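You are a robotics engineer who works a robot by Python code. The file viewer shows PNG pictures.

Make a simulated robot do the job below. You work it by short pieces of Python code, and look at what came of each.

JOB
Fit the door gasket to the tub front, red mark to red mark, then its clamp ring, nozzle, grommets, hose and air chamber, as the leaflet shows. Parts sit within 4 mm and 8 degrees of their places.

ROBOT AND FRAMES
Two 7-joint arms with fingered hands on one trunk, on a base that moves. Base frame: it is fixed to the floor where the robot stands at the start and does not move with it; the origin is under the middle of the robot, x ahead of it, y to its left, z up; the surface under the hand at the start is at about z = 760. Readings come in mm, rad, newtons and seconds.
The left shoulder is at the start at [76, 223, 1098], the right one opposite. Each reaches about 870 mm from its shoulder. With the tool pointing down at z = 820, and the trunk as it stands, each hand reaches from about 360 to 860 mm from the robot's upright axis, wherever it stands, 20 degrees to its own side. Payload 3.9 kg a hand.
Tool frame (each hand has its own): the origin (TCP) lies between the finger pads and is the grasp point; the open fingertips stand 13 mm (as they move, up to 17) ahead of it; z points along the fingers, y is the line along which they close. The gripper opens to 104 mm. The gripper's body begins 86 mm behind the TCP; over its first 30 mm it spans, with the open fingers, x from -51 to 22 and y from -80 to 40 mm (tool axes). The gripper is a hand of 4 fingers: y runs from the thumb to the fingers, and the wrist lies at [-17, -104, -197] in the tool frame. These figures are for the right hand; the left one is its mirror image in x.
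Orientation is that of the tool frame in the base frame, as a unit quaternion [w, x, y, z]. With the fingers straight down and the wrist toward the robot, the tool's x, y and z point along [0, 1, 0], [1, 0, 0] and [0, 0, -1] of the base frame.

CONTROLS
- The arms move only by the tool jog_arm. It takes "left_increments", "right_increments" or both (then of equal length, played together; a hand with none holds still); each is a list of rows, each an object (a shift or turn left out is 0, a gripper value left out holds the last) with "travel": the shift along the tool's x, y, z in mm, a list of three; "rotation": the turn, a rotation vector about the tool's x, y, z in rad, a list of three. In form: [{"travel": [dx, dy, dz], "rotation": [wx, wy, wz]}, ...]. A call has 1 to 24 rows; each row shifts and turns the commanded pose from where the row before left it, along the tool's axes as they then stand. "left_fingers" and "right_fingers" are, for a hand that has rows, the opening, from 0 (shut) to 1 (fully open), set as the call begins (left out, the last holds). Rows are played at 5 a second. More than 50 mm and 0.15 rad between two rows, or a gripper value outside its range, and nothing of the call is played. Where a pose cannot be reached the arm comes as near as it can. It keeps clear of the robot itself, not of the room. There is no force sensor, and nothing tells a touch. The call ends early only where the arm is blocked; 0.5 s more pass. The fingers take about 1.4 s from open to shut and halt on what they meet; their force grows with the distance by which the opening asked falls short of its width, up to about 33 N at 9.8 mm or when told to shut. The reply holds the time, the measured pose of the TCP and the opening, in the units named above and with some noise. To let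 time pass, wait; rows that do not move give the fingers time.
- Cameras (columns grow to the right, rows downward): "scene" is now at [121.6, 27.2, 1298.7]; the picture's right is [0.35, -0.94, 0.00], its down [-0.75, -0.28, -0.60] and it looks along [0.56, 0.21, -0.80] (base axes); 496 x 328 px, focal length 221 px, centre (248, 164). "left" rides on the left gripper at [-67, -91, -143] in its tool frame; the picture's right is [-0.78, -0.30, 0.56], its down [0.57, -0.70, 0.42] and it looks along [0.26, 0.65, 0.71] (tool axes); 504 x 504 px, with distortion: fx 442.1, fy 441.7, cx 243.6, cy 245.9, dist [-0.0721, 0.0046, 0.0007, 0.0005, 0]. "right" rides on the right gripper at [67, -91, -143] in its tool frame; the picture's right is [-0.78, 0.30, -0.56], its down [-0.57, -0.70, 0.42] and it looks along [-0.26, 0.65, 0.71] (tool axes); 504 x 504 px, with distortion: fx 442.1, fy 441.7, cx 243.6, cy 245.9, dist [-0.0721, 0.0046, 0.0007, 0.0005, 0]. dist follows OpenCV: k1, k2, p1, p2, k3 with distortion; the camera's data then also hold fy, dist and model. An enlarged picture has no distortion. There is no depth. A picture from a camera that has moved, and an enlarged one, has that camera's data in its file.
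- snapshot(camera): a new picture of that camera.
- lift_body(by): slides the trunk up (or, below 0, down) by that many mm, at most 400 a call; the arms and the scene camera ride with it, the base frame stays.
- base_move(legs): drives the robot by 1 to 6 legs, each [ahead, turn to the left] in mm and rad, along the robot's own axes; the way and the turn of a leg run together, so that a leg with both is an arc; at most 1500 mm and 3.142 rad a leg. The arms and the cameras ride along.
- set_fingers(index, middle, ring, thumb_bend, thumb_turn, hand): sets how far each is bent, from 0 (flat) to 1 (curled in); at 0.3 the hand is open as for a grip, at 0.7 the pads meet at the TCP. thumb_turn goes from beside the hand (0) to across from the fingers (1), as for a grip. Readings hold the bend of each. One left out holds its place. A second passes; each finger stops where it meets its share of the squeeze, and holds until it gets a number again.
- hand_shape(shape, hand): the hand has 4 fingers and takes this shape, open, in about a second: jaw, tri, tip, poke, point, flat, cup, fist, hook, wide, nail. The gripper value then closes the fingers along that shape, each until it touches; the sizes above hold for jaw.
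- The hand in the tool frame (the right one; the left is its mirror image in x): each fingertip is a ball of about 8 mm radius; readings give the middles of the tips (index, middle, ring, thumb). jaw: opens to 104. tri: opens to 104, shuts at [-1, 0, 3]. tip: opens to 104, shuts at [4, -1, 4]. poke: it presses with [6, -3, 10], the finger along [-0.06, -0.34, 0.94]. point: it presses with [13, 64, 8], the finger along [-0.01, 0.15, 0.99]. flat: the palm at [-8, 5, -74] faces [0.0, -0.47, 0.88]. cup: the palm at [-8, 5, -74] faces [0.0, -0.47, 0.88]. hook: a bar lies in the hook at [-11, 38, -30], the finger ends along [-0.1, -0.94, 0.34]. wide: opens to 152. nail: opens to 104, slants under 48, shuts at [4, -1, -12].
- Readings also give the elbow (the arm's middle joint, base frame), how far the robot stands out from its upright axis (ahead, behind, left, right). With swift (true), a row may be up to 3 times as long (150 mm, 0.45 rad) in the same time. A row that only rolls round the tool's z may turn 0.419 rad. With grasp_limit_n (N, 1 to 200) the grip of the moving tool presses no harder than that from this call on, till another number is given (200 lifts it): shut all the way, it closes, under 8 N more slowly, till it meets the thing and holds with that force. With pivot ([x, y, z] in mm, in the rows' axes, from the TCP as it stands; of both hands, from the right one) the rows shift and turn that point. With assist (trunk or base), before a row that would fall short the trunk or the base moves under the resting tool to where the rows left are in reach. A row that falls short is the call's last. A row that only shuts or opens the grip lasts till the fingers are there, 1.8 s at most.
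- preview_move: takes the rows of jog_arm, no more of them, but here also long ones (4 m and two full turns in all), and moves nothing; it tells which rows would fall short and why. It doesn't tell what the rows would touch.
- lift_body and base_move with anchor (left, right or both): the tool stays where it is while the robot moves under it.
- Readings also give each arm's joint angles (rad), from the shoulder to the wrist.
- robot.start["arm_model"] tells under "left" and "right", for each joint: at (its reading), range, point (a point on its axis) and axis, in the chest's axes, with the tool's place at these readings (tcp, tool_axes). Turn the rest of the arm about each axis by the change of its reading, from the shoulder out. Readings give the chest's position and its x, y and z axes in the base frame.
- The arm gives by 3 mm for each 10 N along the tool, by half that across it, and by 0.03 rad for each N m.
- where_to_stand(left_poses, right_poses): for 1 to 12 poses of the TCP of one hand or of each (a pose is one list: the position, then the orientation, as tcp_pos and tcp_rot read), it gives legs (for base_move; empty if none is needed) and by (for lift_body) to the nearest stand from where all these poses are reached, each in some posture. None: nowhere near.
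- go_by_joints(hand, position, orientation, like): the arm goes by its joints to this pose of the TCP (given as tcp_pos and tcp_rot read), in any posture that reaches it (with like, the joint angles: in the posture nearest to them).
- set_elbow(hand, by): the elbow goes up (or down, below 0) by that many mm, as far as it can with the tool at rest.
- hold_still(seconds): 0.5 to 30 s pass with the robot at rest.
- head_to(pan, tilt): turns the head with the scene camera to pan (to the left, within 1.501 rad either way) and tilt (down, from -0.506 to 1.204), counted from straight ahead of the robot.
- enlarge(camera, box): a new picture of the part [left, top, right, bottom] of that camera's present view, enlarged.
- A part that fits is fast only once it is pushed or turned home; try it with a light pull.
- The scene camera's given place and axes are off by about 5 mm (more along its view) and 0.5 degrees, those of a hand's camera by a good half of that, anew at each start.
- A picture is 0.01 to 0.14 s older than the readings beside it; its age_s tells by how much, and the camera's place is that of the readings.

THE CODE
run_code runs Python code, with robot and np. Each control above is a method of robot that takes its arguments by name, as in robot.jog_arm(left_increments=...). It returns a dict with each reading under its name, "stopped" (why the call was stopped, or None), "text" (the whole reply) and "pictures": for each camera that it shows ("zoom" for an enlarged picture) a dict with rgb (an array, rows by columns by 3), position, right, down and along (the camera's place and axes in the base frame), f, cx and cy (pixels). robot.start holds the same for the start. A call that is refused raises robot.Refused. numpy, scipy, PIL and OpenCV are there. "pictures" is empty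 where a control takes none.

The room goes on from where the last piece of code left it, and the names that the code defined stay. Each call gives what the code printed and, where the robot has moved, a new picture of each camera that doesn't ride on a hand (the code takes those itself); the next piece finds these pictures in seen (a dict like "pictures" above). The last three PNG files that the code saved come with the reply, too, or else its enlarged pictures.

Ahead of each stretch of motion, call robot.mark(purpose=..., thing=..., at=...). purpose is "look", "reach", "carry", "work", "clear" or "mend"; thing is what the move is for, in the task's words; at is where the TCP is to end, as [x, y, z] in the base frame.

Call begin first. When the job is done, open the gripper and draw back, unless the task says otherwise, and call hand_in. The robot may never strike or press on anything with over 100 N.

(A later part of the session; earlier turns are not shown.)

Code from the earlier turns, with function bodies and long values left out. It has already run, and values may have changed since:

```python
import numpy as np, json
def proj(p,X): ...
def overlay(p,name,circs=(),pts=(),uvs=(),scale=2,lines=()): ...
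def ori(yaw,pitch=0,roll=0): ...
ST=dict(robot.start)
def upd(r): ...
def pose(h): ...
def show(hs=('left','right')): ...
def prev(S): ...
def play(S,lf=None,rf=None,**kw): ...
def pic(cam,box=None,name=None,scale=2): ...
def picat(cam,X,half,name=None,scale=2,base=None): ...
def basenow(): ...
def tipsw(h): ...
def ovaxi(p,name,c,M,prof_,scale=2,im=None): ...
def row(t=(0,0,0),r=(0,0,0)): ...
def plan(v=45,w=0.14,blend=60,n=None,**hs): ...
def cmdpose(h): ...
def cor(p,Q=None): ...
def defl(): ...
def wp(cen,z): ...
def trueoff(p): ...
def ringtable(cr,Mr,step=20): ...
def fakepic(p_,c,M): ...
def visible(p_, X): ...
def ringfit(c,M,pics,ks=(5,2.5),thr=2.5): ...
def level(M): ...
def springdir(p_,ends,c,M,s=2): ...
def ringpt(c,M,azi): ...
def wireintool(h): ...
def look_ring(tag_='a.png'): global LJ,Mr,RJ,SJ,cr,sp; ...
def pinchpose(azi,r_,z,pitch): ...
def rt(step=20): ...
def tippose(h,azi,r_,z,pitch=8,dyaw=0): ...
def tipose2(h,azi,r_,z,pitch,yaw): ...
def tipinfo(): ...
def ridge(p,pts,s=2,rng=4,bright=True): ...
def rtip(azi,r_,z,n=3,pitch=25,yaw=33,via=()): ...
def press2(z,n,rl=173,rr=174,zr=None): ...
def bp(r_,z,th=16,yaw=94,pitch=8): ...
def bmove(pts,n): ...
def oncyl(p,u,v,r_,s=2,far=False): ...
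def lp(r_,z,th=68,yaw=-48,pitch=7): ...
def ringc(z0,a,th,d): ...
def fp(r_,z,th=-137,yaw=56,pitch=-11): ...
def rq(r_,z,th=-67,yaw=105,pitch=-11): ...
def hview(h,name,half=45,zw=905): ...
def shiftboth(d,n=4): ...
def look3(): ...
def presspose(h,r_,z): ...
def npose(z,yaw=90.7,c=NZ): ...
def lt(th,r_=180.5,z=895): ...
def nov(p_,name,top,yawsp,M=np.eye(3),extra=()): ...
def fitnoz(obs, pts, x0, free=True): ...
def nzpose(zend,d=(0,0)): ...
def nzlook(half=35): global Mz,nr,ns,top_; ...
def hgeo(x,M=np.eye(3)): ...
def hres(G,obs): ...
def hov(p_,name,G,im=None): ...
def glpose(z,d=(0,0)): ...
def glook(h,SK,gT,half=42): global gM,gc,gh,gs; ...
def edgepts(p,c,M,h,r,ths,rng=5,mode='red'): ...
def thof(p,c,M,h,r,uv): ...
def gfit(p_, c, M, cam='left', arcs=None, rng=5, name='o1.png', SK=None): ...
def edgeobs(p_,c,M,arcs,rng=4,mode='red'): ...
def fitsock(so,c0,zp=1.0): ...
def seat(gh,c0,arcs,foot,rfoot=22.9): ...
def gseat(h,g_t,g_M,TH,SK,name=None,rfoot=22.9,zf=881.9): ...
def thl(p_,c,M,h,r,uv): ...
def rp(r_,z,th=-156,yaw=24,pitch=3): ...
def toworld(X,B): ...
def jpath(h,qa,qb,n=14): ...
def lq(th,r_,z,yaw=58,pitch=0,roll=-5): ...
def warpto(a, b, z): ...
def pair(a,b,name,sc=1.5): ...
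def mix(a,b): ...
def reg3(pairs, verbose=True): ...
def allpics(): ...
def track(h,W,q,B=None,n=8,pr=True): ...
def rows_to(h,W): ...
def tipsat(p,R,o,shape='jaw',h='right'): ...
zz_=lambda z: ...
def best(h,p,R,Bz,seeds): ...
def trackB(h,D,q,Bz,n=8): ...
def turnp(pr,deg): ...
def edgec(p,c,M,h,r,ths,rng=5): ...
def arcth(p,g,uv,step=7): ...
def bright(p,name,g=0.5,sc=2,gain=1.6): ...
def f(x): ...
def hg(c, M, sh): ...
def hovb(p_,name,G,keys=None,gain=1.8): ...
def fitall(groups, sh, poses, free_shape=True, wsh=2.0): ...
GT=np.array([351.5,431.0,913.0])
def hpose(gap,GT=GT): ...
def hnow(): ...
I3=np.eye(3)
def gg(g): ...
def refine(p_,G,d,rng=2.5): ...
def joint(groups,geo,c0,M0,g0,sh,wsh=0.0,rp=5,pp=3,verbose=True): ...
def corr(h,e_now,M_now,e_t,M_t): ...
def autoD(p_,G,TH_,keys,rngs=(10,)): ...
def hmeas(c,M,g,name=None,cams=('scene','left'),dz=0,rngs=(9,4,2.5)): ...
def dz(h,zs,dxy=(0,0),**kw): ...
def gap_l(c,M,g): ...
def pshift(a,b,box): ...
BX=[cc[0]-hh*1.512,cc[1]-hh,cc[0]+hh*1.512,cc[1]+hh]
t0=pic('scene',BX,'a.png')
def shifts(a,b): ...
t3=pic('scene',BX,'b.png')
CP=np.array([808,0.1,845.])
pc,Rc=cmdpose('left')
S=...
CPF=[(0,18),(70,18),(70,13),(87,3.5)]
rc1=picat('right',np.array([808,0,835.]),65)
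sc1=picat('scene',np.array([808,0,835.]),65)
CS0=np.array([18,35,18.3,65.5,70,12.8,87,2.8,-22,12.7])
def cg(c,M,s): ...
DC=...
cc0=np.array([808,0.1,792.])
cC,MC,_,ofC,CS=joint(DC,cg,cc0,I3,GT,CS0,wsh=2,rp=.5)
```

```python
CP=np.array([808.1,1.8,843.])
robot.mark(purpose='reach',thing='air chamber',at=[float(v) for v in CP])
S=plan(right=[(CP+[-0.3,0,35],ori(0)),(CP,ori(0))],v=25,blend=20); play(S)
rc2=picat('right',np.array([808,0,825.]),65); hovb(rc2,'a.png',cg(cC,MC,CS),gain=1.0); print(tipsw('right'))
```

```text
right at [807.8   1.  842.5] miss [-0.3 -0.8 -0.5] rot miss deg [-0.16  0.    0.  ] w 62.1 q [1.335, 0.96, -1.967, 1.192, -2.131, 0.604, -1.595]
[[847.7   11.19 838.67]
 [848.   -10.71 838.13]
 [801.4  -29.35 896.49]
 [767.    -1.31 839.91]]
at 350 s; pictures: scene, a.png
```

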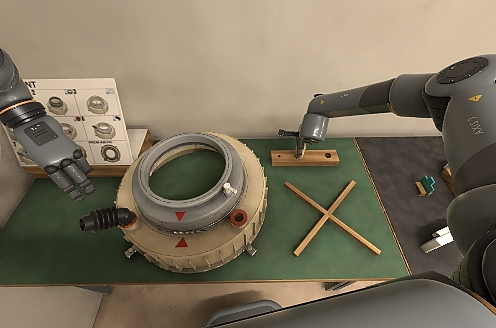

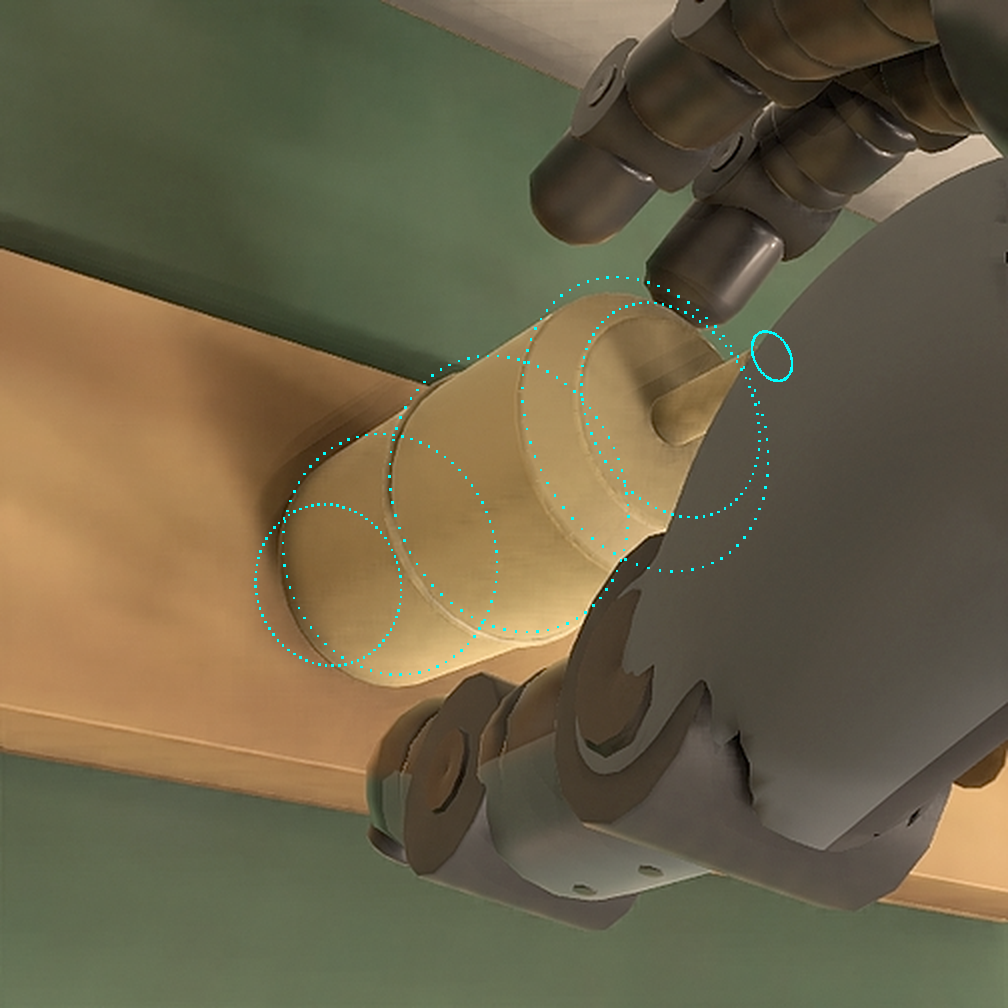

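```python
r=upd(robot.jog_arm(right_increments=[row()],right_fingers=0.0,grasp_limit_n=25)); show(('right',)); print(np.array(ST['right_fingertips'])); defl()
rc3=picat('right',np.array([808,0,825.]),65); hovb(rc3,'a.png',cg(cC,MC,CS),gain=1.0)
sc3=picat('scene',np.array([808,0,835.]),65); hovb(sc3,'b.png',cg(cC,MC,CS),gain=1.0)
```

```text
right [807.9   1.4 842.5] ypr [ 0.   -0.16 -0.16] w 27.0 q [1.335, 0.958, -1.967, 1.192, -2.133, 0.604, -1.593] elbow [554.3, -193.7, 1289.1]
base [88.8, -2.9, 0.471] chest [87.0, -3.2, 1294.9] t 352.7
[[  8.8  19.9   3.1]
 [-10.8  21.3   3.2]
 [-29.5  -7.1 -60.1]
 [  0.  -23.7   2.1]]
left meas-cmd [-1.42 -2.17 -0.2 ] rot [-0.01  0.05  0.08] z 1090.0 tips [ 40.5   4.   39.5   4.3  -7.4 -54.2 -41.7   3.2]
right meas-cmd [-0.52  0.13 -0.4 ] rot [-0.17 -0.15 -0.02] z 842.5 tips [ 19.9   3.1  21.3   3.2  -7.1 -60.1 -23.7   2.1]
at 353 s; pictures: scene, a.png, b.png
```

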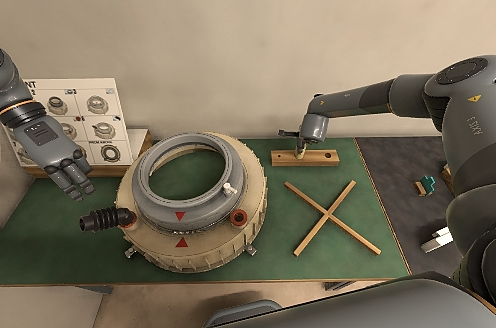

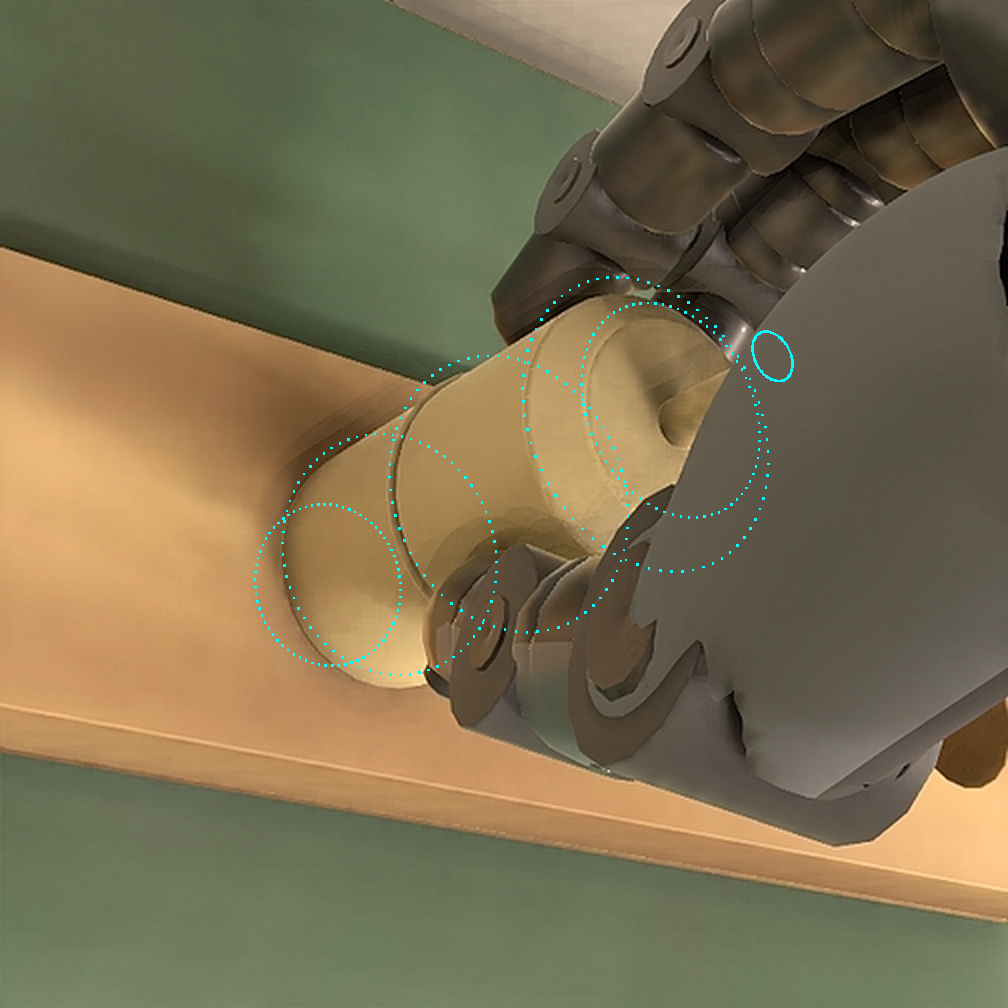

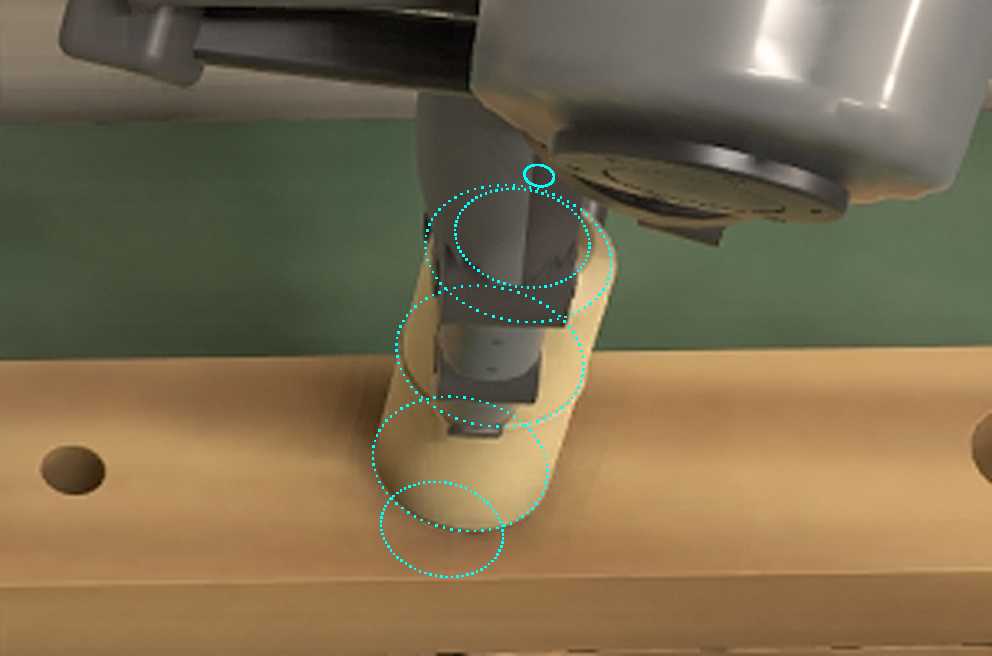

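```python
p,R=pose('right'); C_t=R.T@(cC+[-1.2,-0.3,0]-p); C_M=R.T@I3; print(C_t)
GR=np.array([440.3,135.2,913.0])
def cpose(gap,yaw=-65): 
    Rs=ori(yaw); return GR+[0,0,22+gap]-Rs@C_t,Rs
pc,Rc=cmdpose('right'); hv=cpose(13)
W=[(pc+[0,0,70],Rc),(np.array([620,10,985.]),ori(-28)),(np.array([478,55,1012.]),ori(-60)),(hv[0]+[3,-6,10],hv[1]),hv]
q=trackB('right',[cmdpose('right')]+W+[cpose(-22)],np.array(ST['right_joint angles']),basenow())
S=plan(right=W,v=34,w=0.12,blend=30); prev(S); print(np.array([s[0] for s in S['right']]).round(0).tolist())
```

```text
[-1.82 -0.88 50.35]
   [808.   1. 913.] 0 0.7 [ 1.25  1.15 -1.64  1.37 -2.16  0.79 -1.79] elbow [ 542. -250. 1301.] wrist [ 704.  -16. 1109.]
   [620.  10. 985.] -28 0.48 [ 1.5   1.22 -1.74  2.03 -2.13  1.47 -0.94] elbow [ 538. -249. 1359.] wrist [ 520.   44. 1182.]
   [ 478.   55. 1012.] -60 0.43 [ 1.85  0.78 -1.96  2.01 -1.51  1.58 -0.13] elbow [ 538. -108. 1411.] wrist [ 411.  137. 1209.]
   [ 445.  129. 1008.] -65 0.45 [ 1.9   0.49 -1.95  1.77 -1.31  1.56 -0.06] elbow [ 513.  -28. 1408.] wrist [ 386.  217. 1205.]
   [442. 135. 998.] -65 0.46 [ 1.88  0.46 -1.96  1.74 -1.31  1.55 -0.06] elbow [ 511.  -20. 1401.] wrist [ 383.  223. 1195.]
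   [442. 135. 963.] -65 0.47 [ 1.8   0.41 -1.96  1.69 -1.38  1.53 -0.04] elbow [ 515.  -12. 1371.] wrist [ 383.  223. 1160.]
  min 0.43
18 rows: every row is in reach
right fingertips at the last pose, as now bent (base frame): [[459.0, 121.0, 995.0], [441.0, 112.0, 995.0], [412.0, 129.0, 1058.0], [433.0, 156.0, 996.0]]
[[808.0, 1.0, 843.0], [808.0, 1.0, 849.0], [808.0, 1.0, 869.0], [805.0, 1.0, 901.0], [782.0, 2.0, 923.0], [752.0, 4.0, 935.0], [721.0, 5.0, 946.0], [691.0, 7.0, 958.0], [661.0, 8.0, 969.0], [630.0, 10.0, 981.0], [599.0, 17.0, 989.0], [570.0, 26.0, 995.0], [541.0, 35.0, 1000.0], [511.0, 44.0, 1006.0], [483.0, 59.0, 1010.0], [465.0, 85.0, 1011.0], [452.0, 115.0, 1009.0], [444.0, 132.0, 1004.0], [442.0, 135.0, 998.0]]
at 353 s; pictures: scene
```

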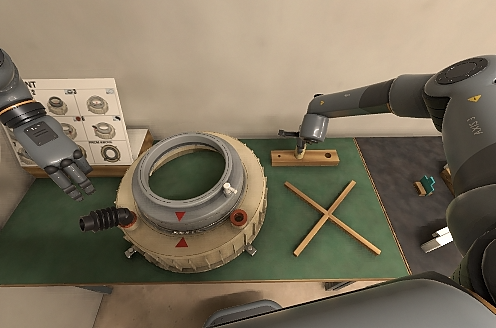

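```python
robot.mark(purpose='carry',thing='air chamber',at=[float(v) for v in cpose(-22)[0]])
L=S['right']; L=[L[0]]+[(pc+[0,0,z],Rc) for z in (3,10,22,39)]+[(pc+[-3,0,61],L[3][1])]+L[4:]
play({'right':L}); show(('right',)); defl()
def cnow():
    p,R=pose('right'); return p+R@C_t,R@C_M
c,M=cnow(); Gc={**cg(c,M,CS),**gg(GR)}
rc4=picat('right',GR+[0,0,35],60); hovb(rc4,'a.png',Gc,gain=1.0)
sc4=picat('scene',GR+[0,0,35],60); hovb(sc4,'b.png',Gc,gain=1.0)
lc4=pic('left',name='c.png')
```

```text
right at [443.3 134.6 998.6] miss [ 0.98 -0.57  0.25] rot miss deg [-0.05  0.22 -0.18] w 26.1 q [1.698, 0.513, -1.778, 1.744, -1.47, 1.721, -0.028]
right [443.3 134.6 998.6] ypr [-65.18   0.05  -0.22] w 26.1 q [1.698, 0.513, -1.778, 1.744, -1.47, 1.721, -0.028] elbow [531.1, -41.7, 1358.0]
base [88.8, -2.9, 0.471] chest [86.9, -2.6, 1295.3] t 357.2
left meas-cmd [-1.32 -2.17 -0.3 ] rot [-0.01  0.05  0.08] z 1089.9 tips [ 40.5   4.   39.5   4.3  -7.4 -54.2 -41.7   3.2]
right meas-cmd [ 0.8  -0.65  0.58] rot [-0.05  0.23 -0.18] z 998.6 tips [ 19.8   4.4  21.3   3.2  -3.7 -64.1 -23.7   2.1]
at 357 s; pictures: scene, a.png, b.png, c.png
```

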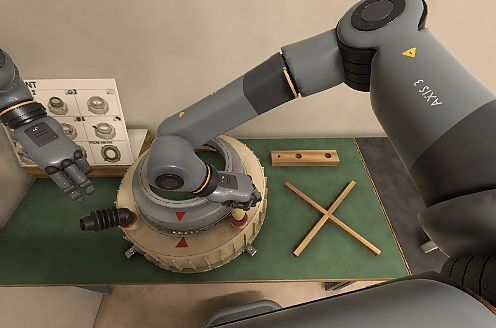

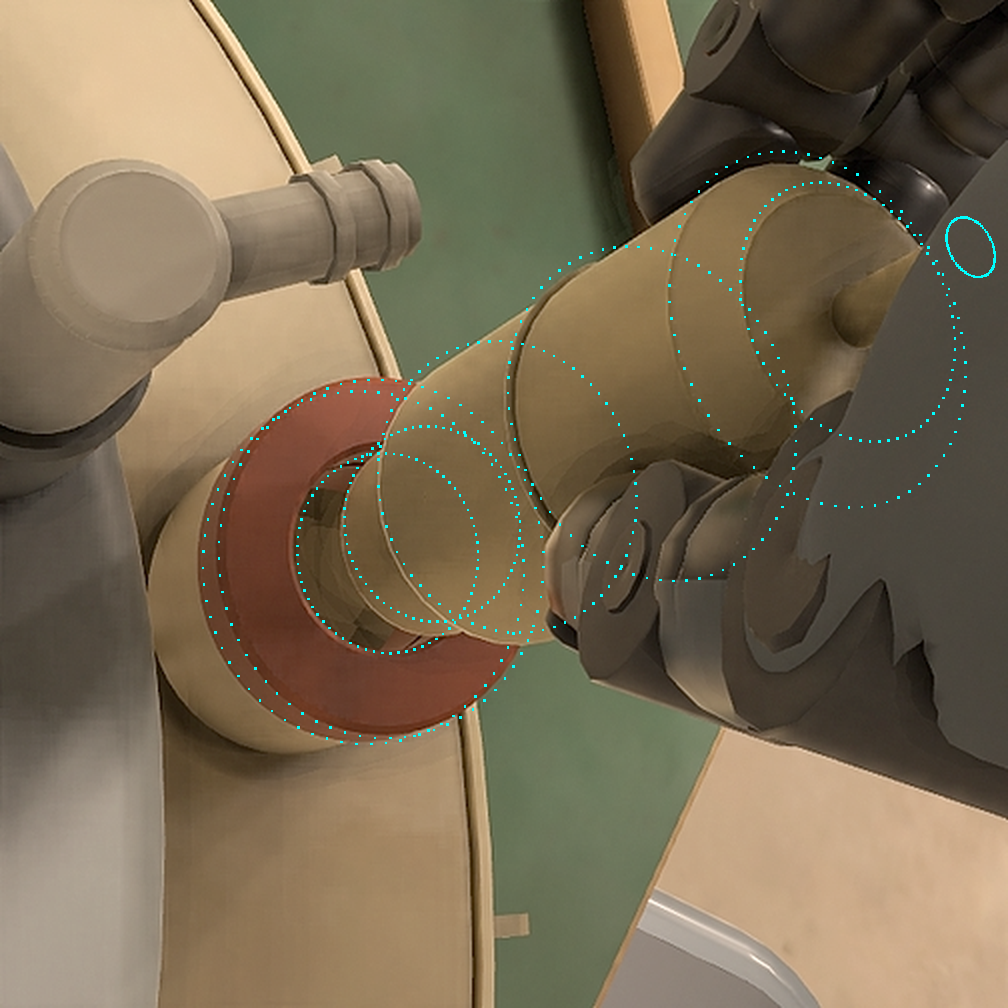

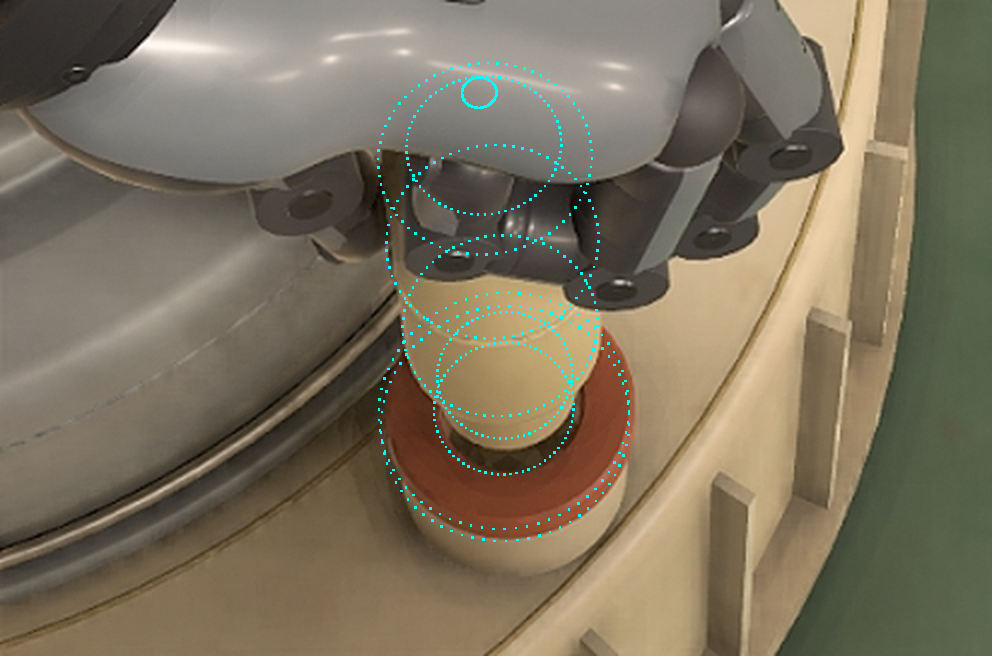

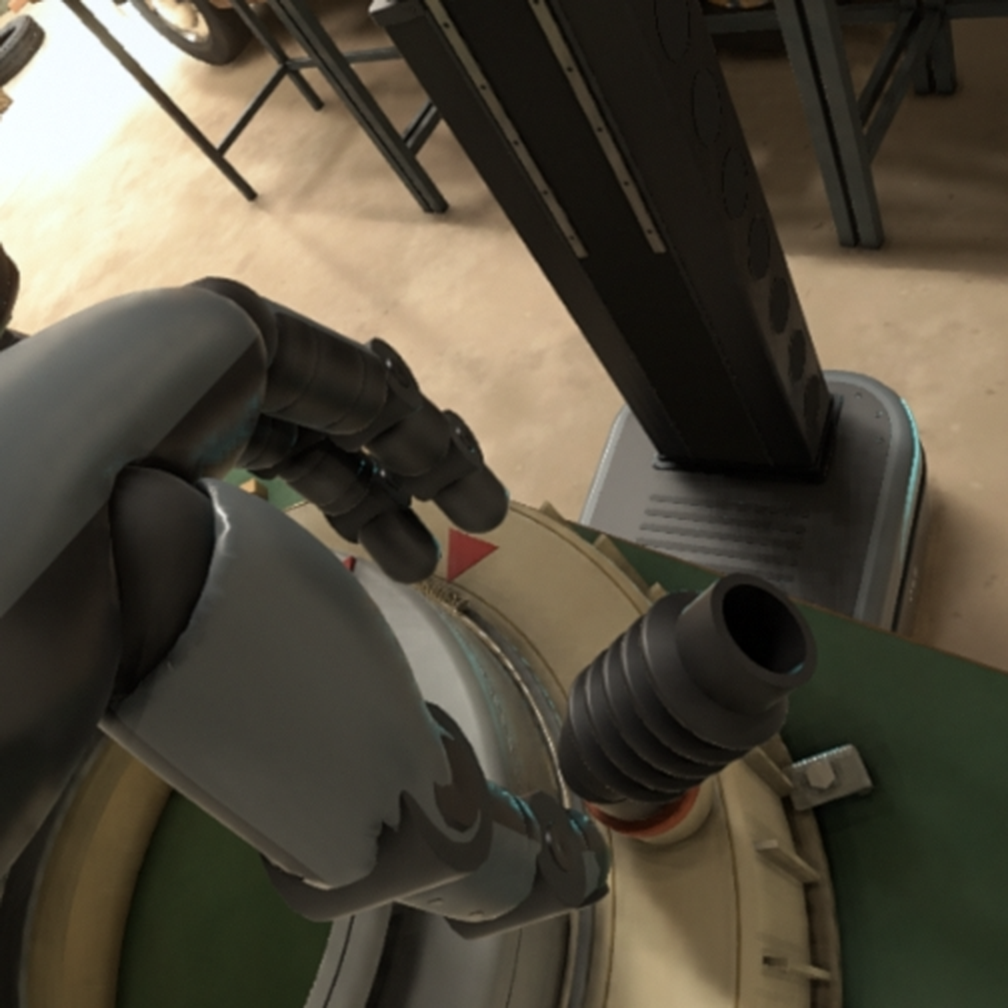

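```python
DC4=[(rc4,{'stem':[(372,455),(348,490),(341,540),(358,590),(400,628),(450,635)],'base':[(410,390),(385,440),(378,500),(398,570),(445,620),(515,644)],'seam':[(585,268),(540,305),(513,370),(513,440),(545,515)],'sho':[(860,178),(800,163),(740,172),(700,197),(672,260),(675,350),(705,430)],'top':[(790,196),(748,240),(742,310),(770,385)],'gb':[(365,445),(320,470),(293,540),(310,610),(360,650),(415,647)],'gl':[(320,388),(260,425),(208,510),(200,600),(240,690),(320,738),(380,741)]},.3),
(sc4,{'stem':[(441,412),(465,440),(505,451),(550,440),(572,412)],'base':[(410,365),(450,410),(505,422),(560,405),(595,360)],'seam':[(402,305),(440,335),(495,345),(560,325)],'gb':[(437,420),(460,460),(505,474),(555,458),(578,415)],'gl':[(385,440),(420,505),(505,540),(590,512),(632,440)]},.4)]
c4,M4,g4,of4,CS4=joint(DC4,cg,c,M,GR,CS,wsh=np.array([.2,.3,.2,.3,.3,.2,.1,.1,2,.4]),rp=3); print(CS4.round(2),of4.round(1))
CTH=[{k:arcth(p_,{**cg(c4+of4[j],M4,CS4),**gg(g4+of4[j])}[k],u,step=5) for k,u in d.items()} for j,(p_,d,sg) in enumerate(DC4)]
def cmeas(c,M,g,of,keys=None,name=None,rngs=(7,3),wsh=0,dzz=12):
    global CS4
    P_=[(picat('right',g+[0,0,35+(dzz-12)*.5],58),CTH[0],(keys or {}).get('r',list(CTH[0]))),(picat('right',g+[0,0,8],32),CTH[0],[k for k in (keys or {}).get('r',list(CTH[0])) if k in('stem','base','gb','gl')]),(picat('scene',g+[0,0,15],38),CTH[1],(keys or {}).get('s',list(CTH[1])))]
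    of=np.array([of[0],of[0],of[-1]]); g0=g; s_=CS4
    for i,rng in enumerate(rngs):
        D=[(p_,autoD(p_,{**cg(c+of[j],M,s_),**gg(g+of[j])},TH_,ks,(rng*(1.8 if j==1 else 1),)),.4) for j,(p_,TH_,ks) in enumerate(P_)]
        c,M,g,of,s_=joint(D,cg,c,M,g0,CS4,rp=3,wsh=wsh,verbose=i==len(rngs)-1)
    print('shoulder above grommet %.2f'%(c[2]-g[2]),s_.round(2) if np.any(wsh) else '')
    if name:
        for j in (1,2):
            im=overlay(P_[j][0],None,uvs=[u/2 for u in D[j][1].values()])
            G={**cg(c+of[j],M,s_),**gg(g+of[j])}
            for k in ('stem','base','gb','gl','seam'): im=ovaxi(P_[j][0],None,G[k][0],G[k][1],[(G[k][2],G[k][3])],im=im)
            im.save(name+'xab'[j]+'.png')
    return c,M,g,of,s_
m4=cmeas(c4,M4,g4,of4,name='m',rngs=(4,2.5),wsh=np.array([.2,.3,.2,.3,.3,.2,.1,.1,1,.3]))
```

```text
rms 0.74 stem end - bore [-1.1  -0.69 11.88] tilt [0.31 0.38] az -65.2 g [440.7 135.3 914.2]
[ 17.85  34.17  18.36  64.75  69.2   12.92  86.7    2.78 -22.92  13.1 ] [[ 0.5  1.3  1. ]
 [-0.6 -1.1 -0.1]]
rms 0.40 stem end - bore [-1.17 -0.29 12.19] tilt [ 0.21 -0.19] az -65.2 g [441.  135.2 913. ]
shoulder above grommet 35.05 [ 18.01  34.45  18.11  64.52  69.26  12.98  86.7    2.78 -22.86  13.03]
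at 357 s; pictures: ma.png, mb.png
```

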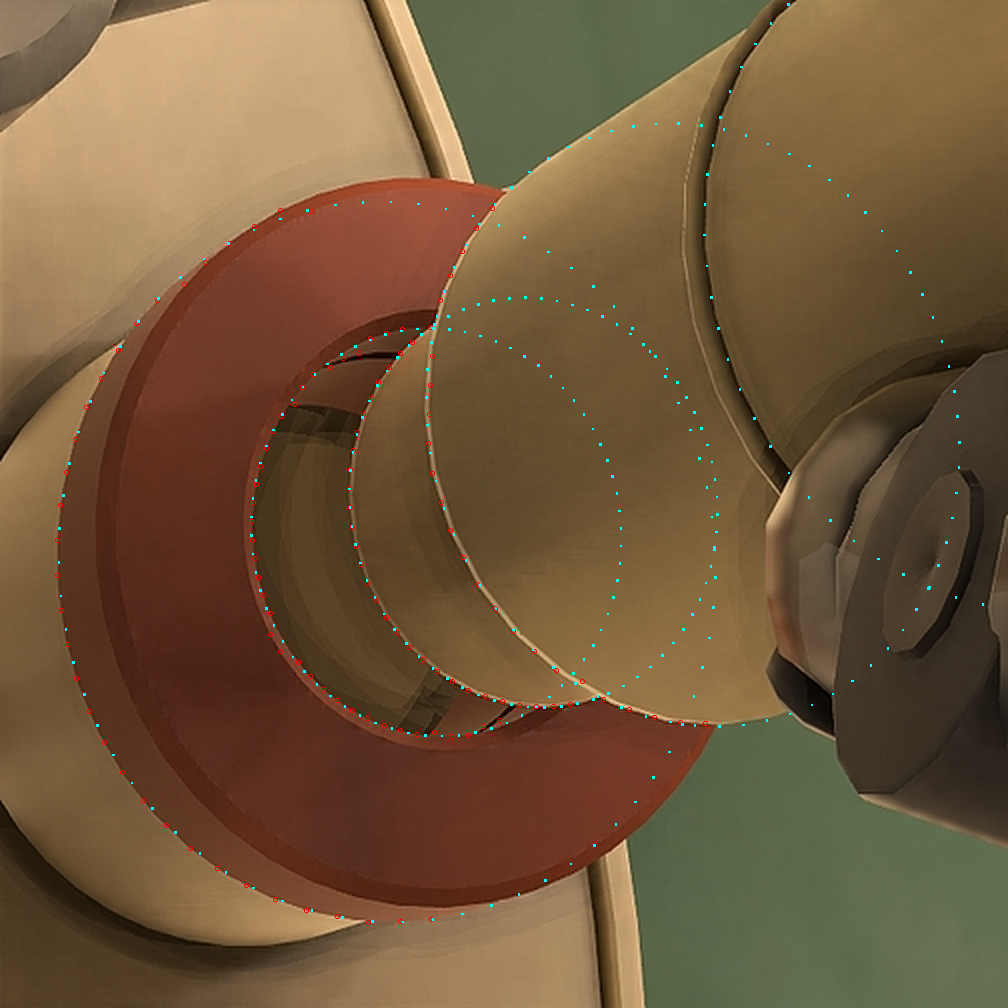

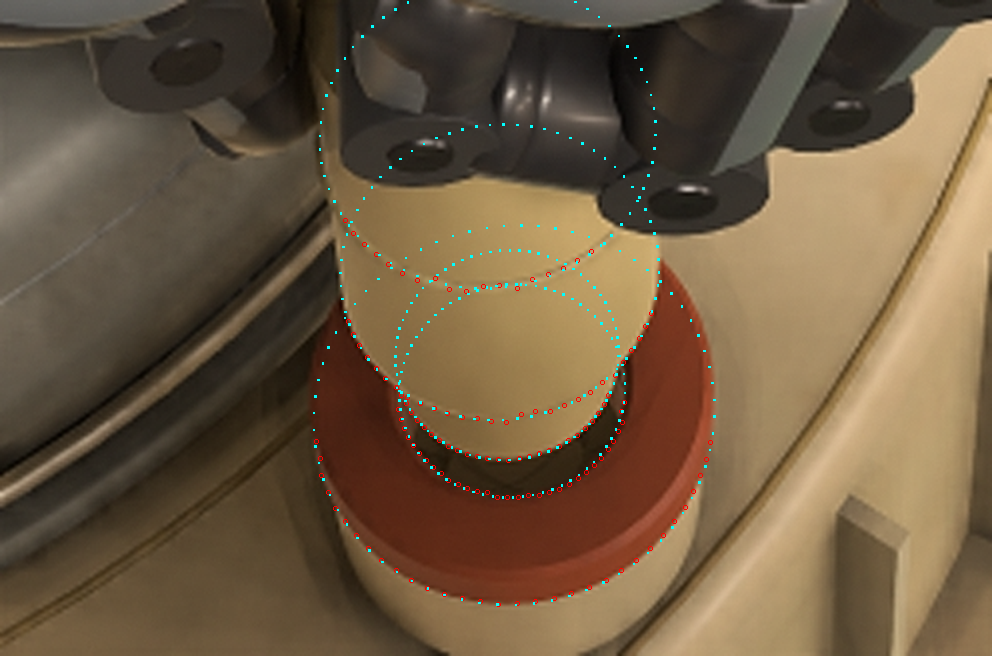

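```python
c4,M4,g4,of4,CS4=m4
dz('right',[-3,-7,-10],dxy=(1.15,0.4))
m5=cmeas(c4+[1.15,0.4,-10],M4,g4,of4,name='m',rngs=(9,4,2.5),dzz=2)
```

```text
right at [443.1 134.1 988.8] miss [-0.55 -1.55  0.78] rot miss deg [ 0.06  0.26 -0.18] w 26.7 q [1.682, 0.503, -1.791, 1.73, -1.485, 1.707, -0.028]
rms 0.52 stem end - bore [-0.57 -0.87  1.73] tilt [ 0.63 -0.18] az -65.2 g [440.1 135.5 914.7]
shoulder above grommet 24.59
at 358 s; pictures: scene, ma.png, mb.png
```

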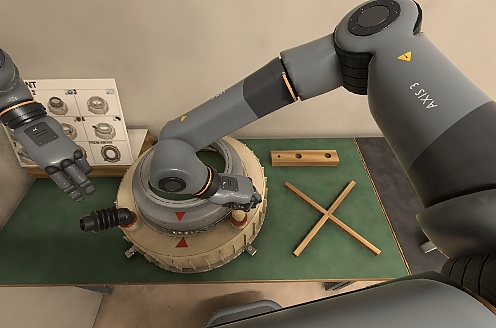

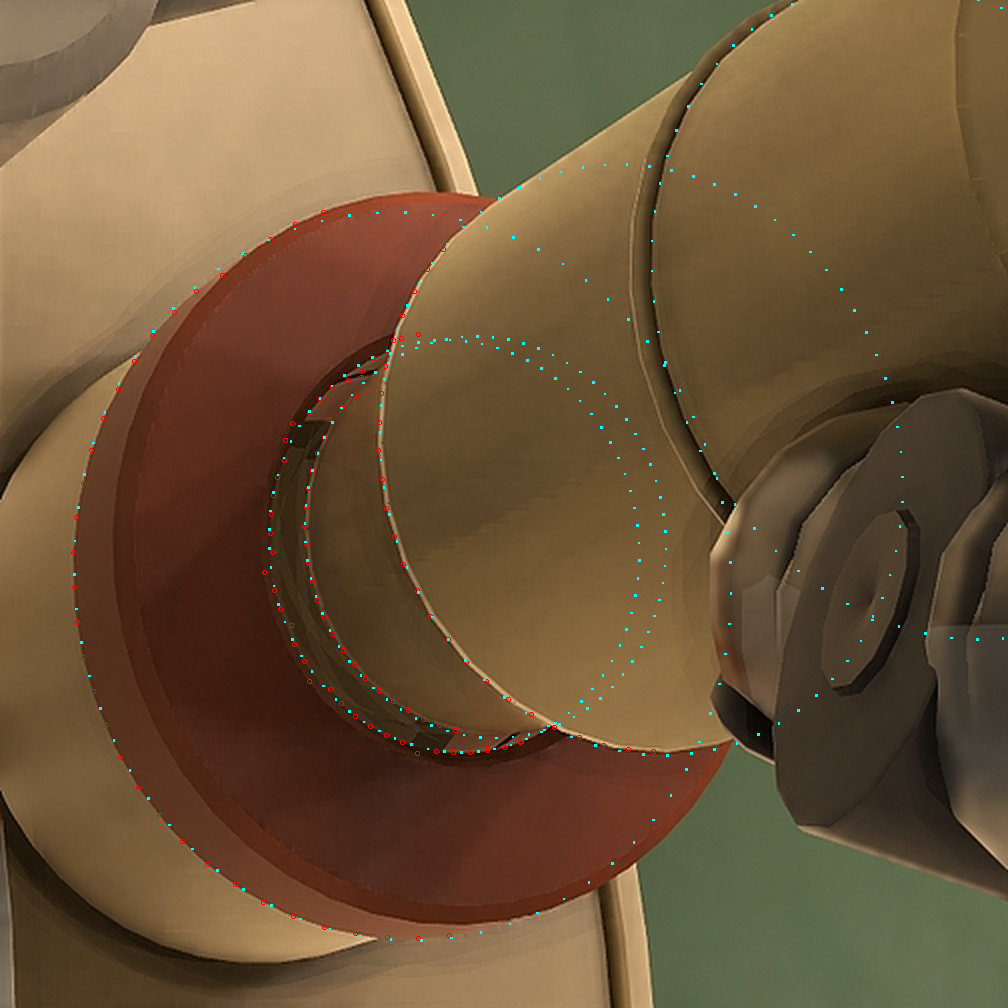

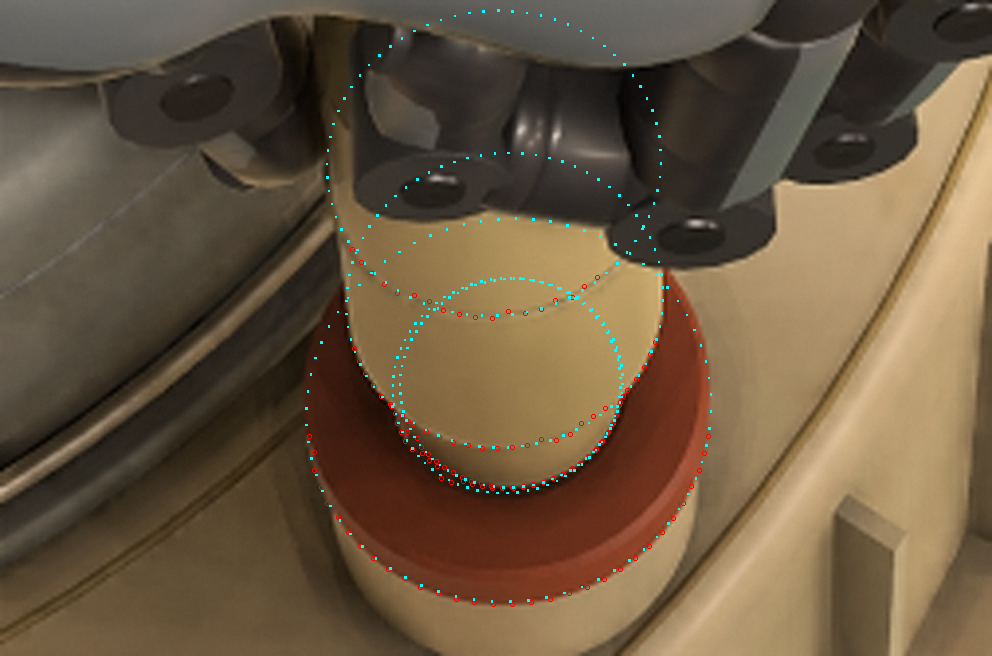

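```python
c5,M5,g5,of5,_=m5
pc,Rc=cmdpose('right'); d=np.array([0.6,0.85,0])
play({'right':[(pc,Rc)]+[(pc+d+[0,0,z],Rc) for z in (-0.3,-1.5,-3,-5,-7)]}); defl()
KS={'r':['base','seam','sho','top','gl'],'s':['base','seam','gl']}
m6=cmeas(c5+d+[0,0,-7],M5,g5,of5,keys=KS,name='m',rngs=(9,4,2.5),dzz=-5)
```

```text
right at [443.7 138.  981.3] miss [-0.54  1.46  0.26] rot miss deg [ 0.06  0.26 -0.03] w 26.8 q [1.672, 0.487, -1.798, 1.71, -1.494, 1.698, -0.03]
left meas-cmd [-1.42 -2.07 -0.2 ] rot [-0.01  0.05  0.08] z 1090.0 tips [ 40.5   4.   39.5   4.3  -7.4 -54.2 -41.7   3.2]
right meas-cmd [-0.47  1.51  0.27] rot [ 0.06  0.26 -0.04] z 981.3 tips [ 19.8   4.4  21.3   3.2  -3.7 -64.1 -23.7   2.1]
rms 0.35 stem end - bore [-0.08  0.65 -5.07] tilt [0.73 0.05] az -65.2 g [439.7 135.7 914.6]
shoulder above grommet 17.79
at 359 s; pictures: scene, ma.png, mb.png
```

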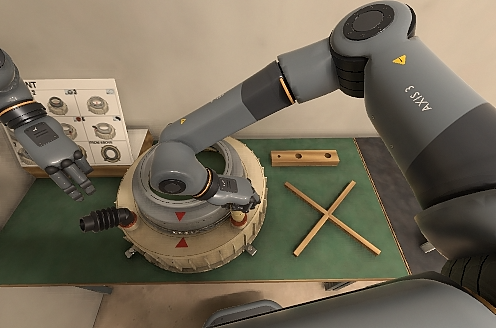

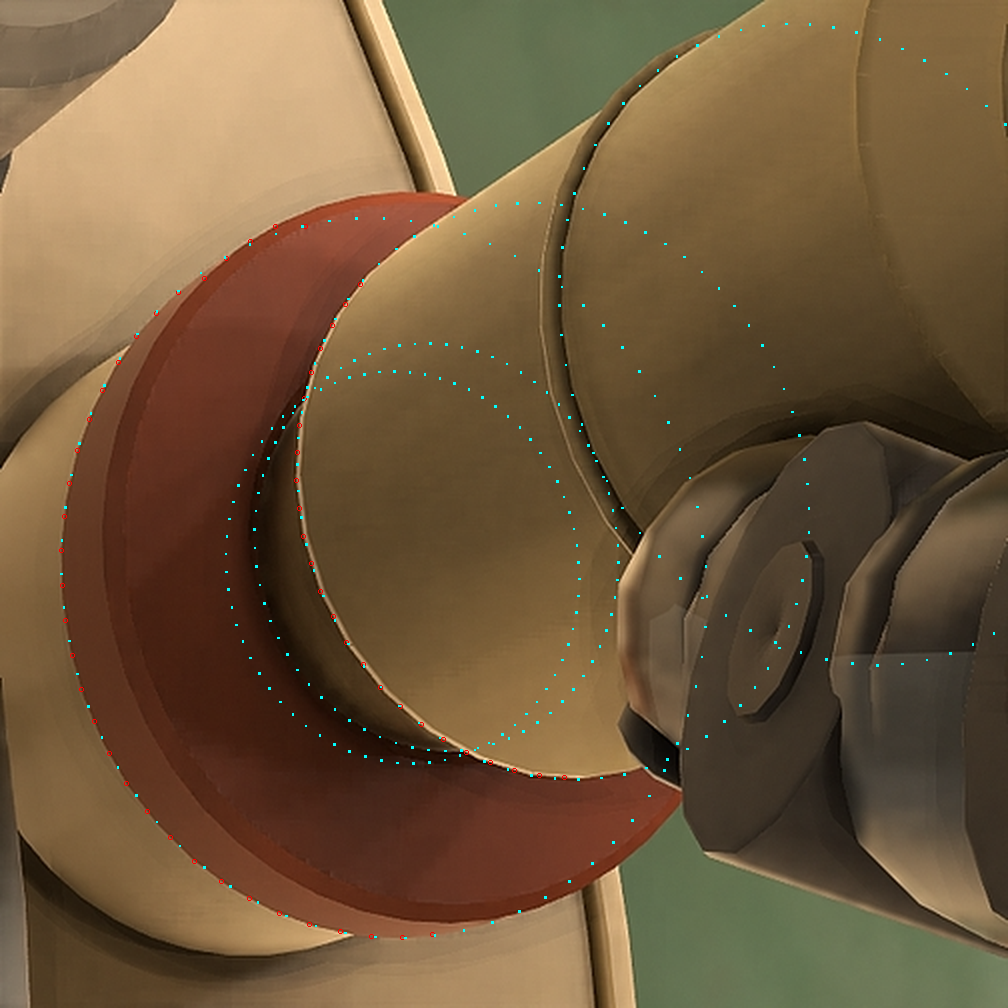

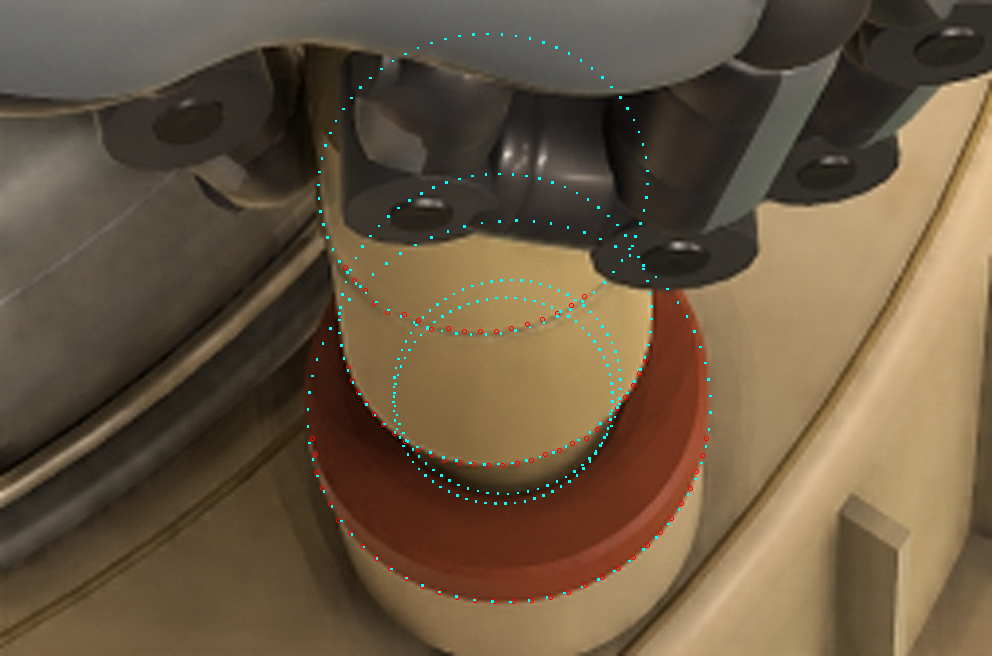

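```python
c6,M6,g6,of6,_=m6
robot.mark(purpose='work',thing='air chamber',at=[float(v) for v in cmdpose('right')[0]+[0,0,-18]])
dz('right',[-2,-5,-8,-11,-14,-16.5,-19,-21.5,-24,-26,-26],dxy=(-0.4,-0.5)); defl()
m7=cmeas(c6+[-.2,-.4,-17.8],M6,g6,of6,keys=KS,name='m',rngs=(9,4,2.5),dzz=-22)
```

```text
right at [443.5 136.3 963.9] miss [-0.27  0.31  8.87] rot miss deg [ 0.02 -0.1  -0.29] w 27.0 q [1.642, 0.459, -1.817, 1.681, -1.52, 1.677, -0.024]
left meas-cmd [-2.62 -0.97  1.4 ] rot [ 0.09  0.04 -0.06] z 1091.6 tips [ 40.5   4.   39.5   4.3  -7.4 -54.2 -41.7   3.2]
right meas-cmd [0.45 0.1  9.06] rot [ 0.03 -0.11 -0.29] z 963.9 tips [ 19.3   2.5  21.3   3.2  -3.7 -64.1 -23.7   2.1]
rms 0.32 stem end - bore [ -0.09  -0.26 -21.31] tilt [-0.07  0.01] az -65.2 g [440.4 135.9 913. ]
shoulder above grommet 1.55
at 362 s; pictures: scene, ma.png, mb.png
```

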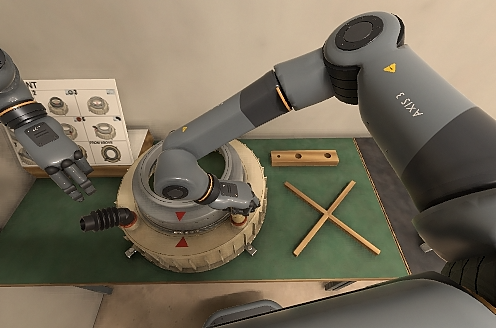

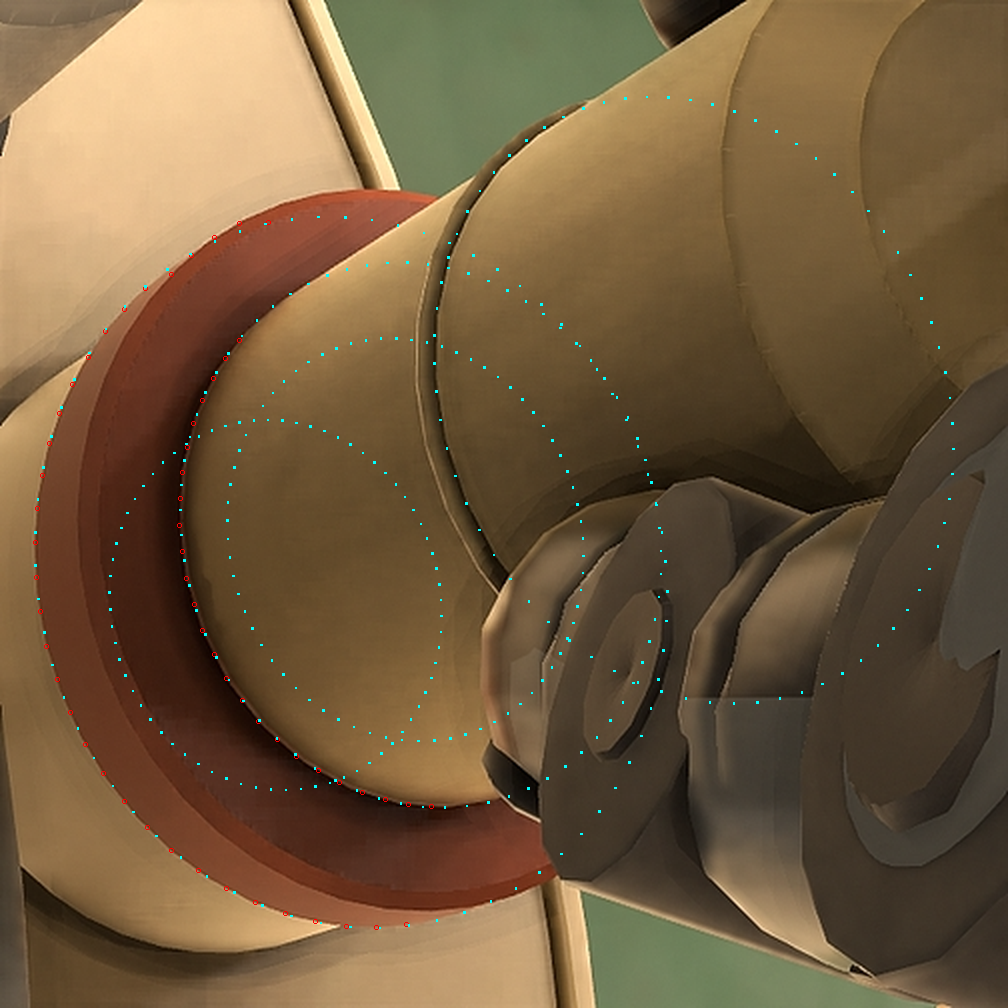

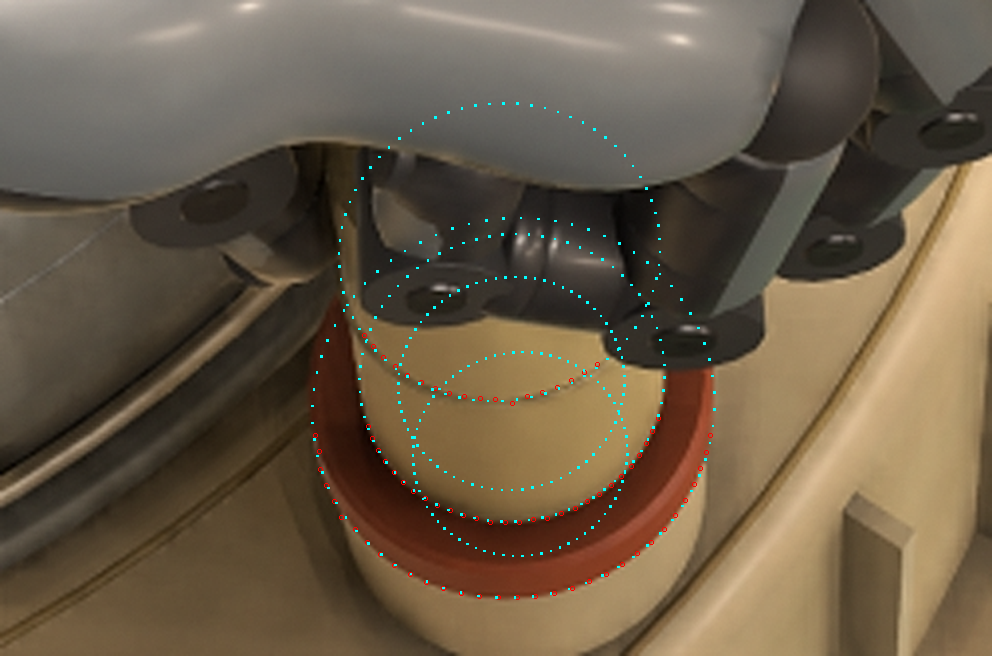

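```python
c7,M7,g7,of7,_=m7
sb=pic('scene'); q=cor(sb); cc=proj(q,GR+[0,0,0])[0]; hh=45*q['f']/((GR-q['position'])@q['along']); BXR=[cc[0]-hh*1.512,cc[1]-hh,cc[0]+hh*1.512,cc[1]+hh]
u0=pic('scene',BXR,'a.png'); v0=picat('right',GR,45)
dz('right',[3,6,9,11,12.3,12.3]); defl()
u1=pic('scene',BXR,'b.png'); v1=picat('right',GR,45)
m8=cmeas(c7,M7,g7,of7,keys=KS,rngs=(7,4,2.5),dzz=-22)
pair(v0['rgb'],v1['rgb'],'c.png',1.0)
print('px per mm up',proj(cor(u0),GR+[0,0,1])-proj(cor(u0),GR))
```

```text
right at [443.7 136.1 965.7] miss [ 0.65 -0.1  -1.44] rot miss deg [-0.07  0.34 -0.18] w 25.7 q [1.646, 0.466, -1.815, 1.689, -1.513, 1.679, -0.026]
left meas-cmd [-0.32 -1.67 -0.5 ] rot [-0.01  0.05  0.08] z 1089.7 tips [ 40.5   4.   39.5   4.3  -7.4 -54.2 -41.7   3.2]
right meas-cmd [ 0.44 -0.2  -1.74] rot [-0.09  0.35 -0.17] z 965.7 tips [ 19.3   2.5  20.9   4.6  -3.7 -64.1 -23.7   2.1]
rms 0.31 stem end - bore [ -0.13  -0.14 -21.21] tilt [-0.01 -0.21] az -65.2 g [440.6 136.3 913.2]
shoulder above grommet 1.65 
px per mm up [[-0.15 -1.5 ]]
at 363 s; pictures: scene, a.png, b.png, c.png
```

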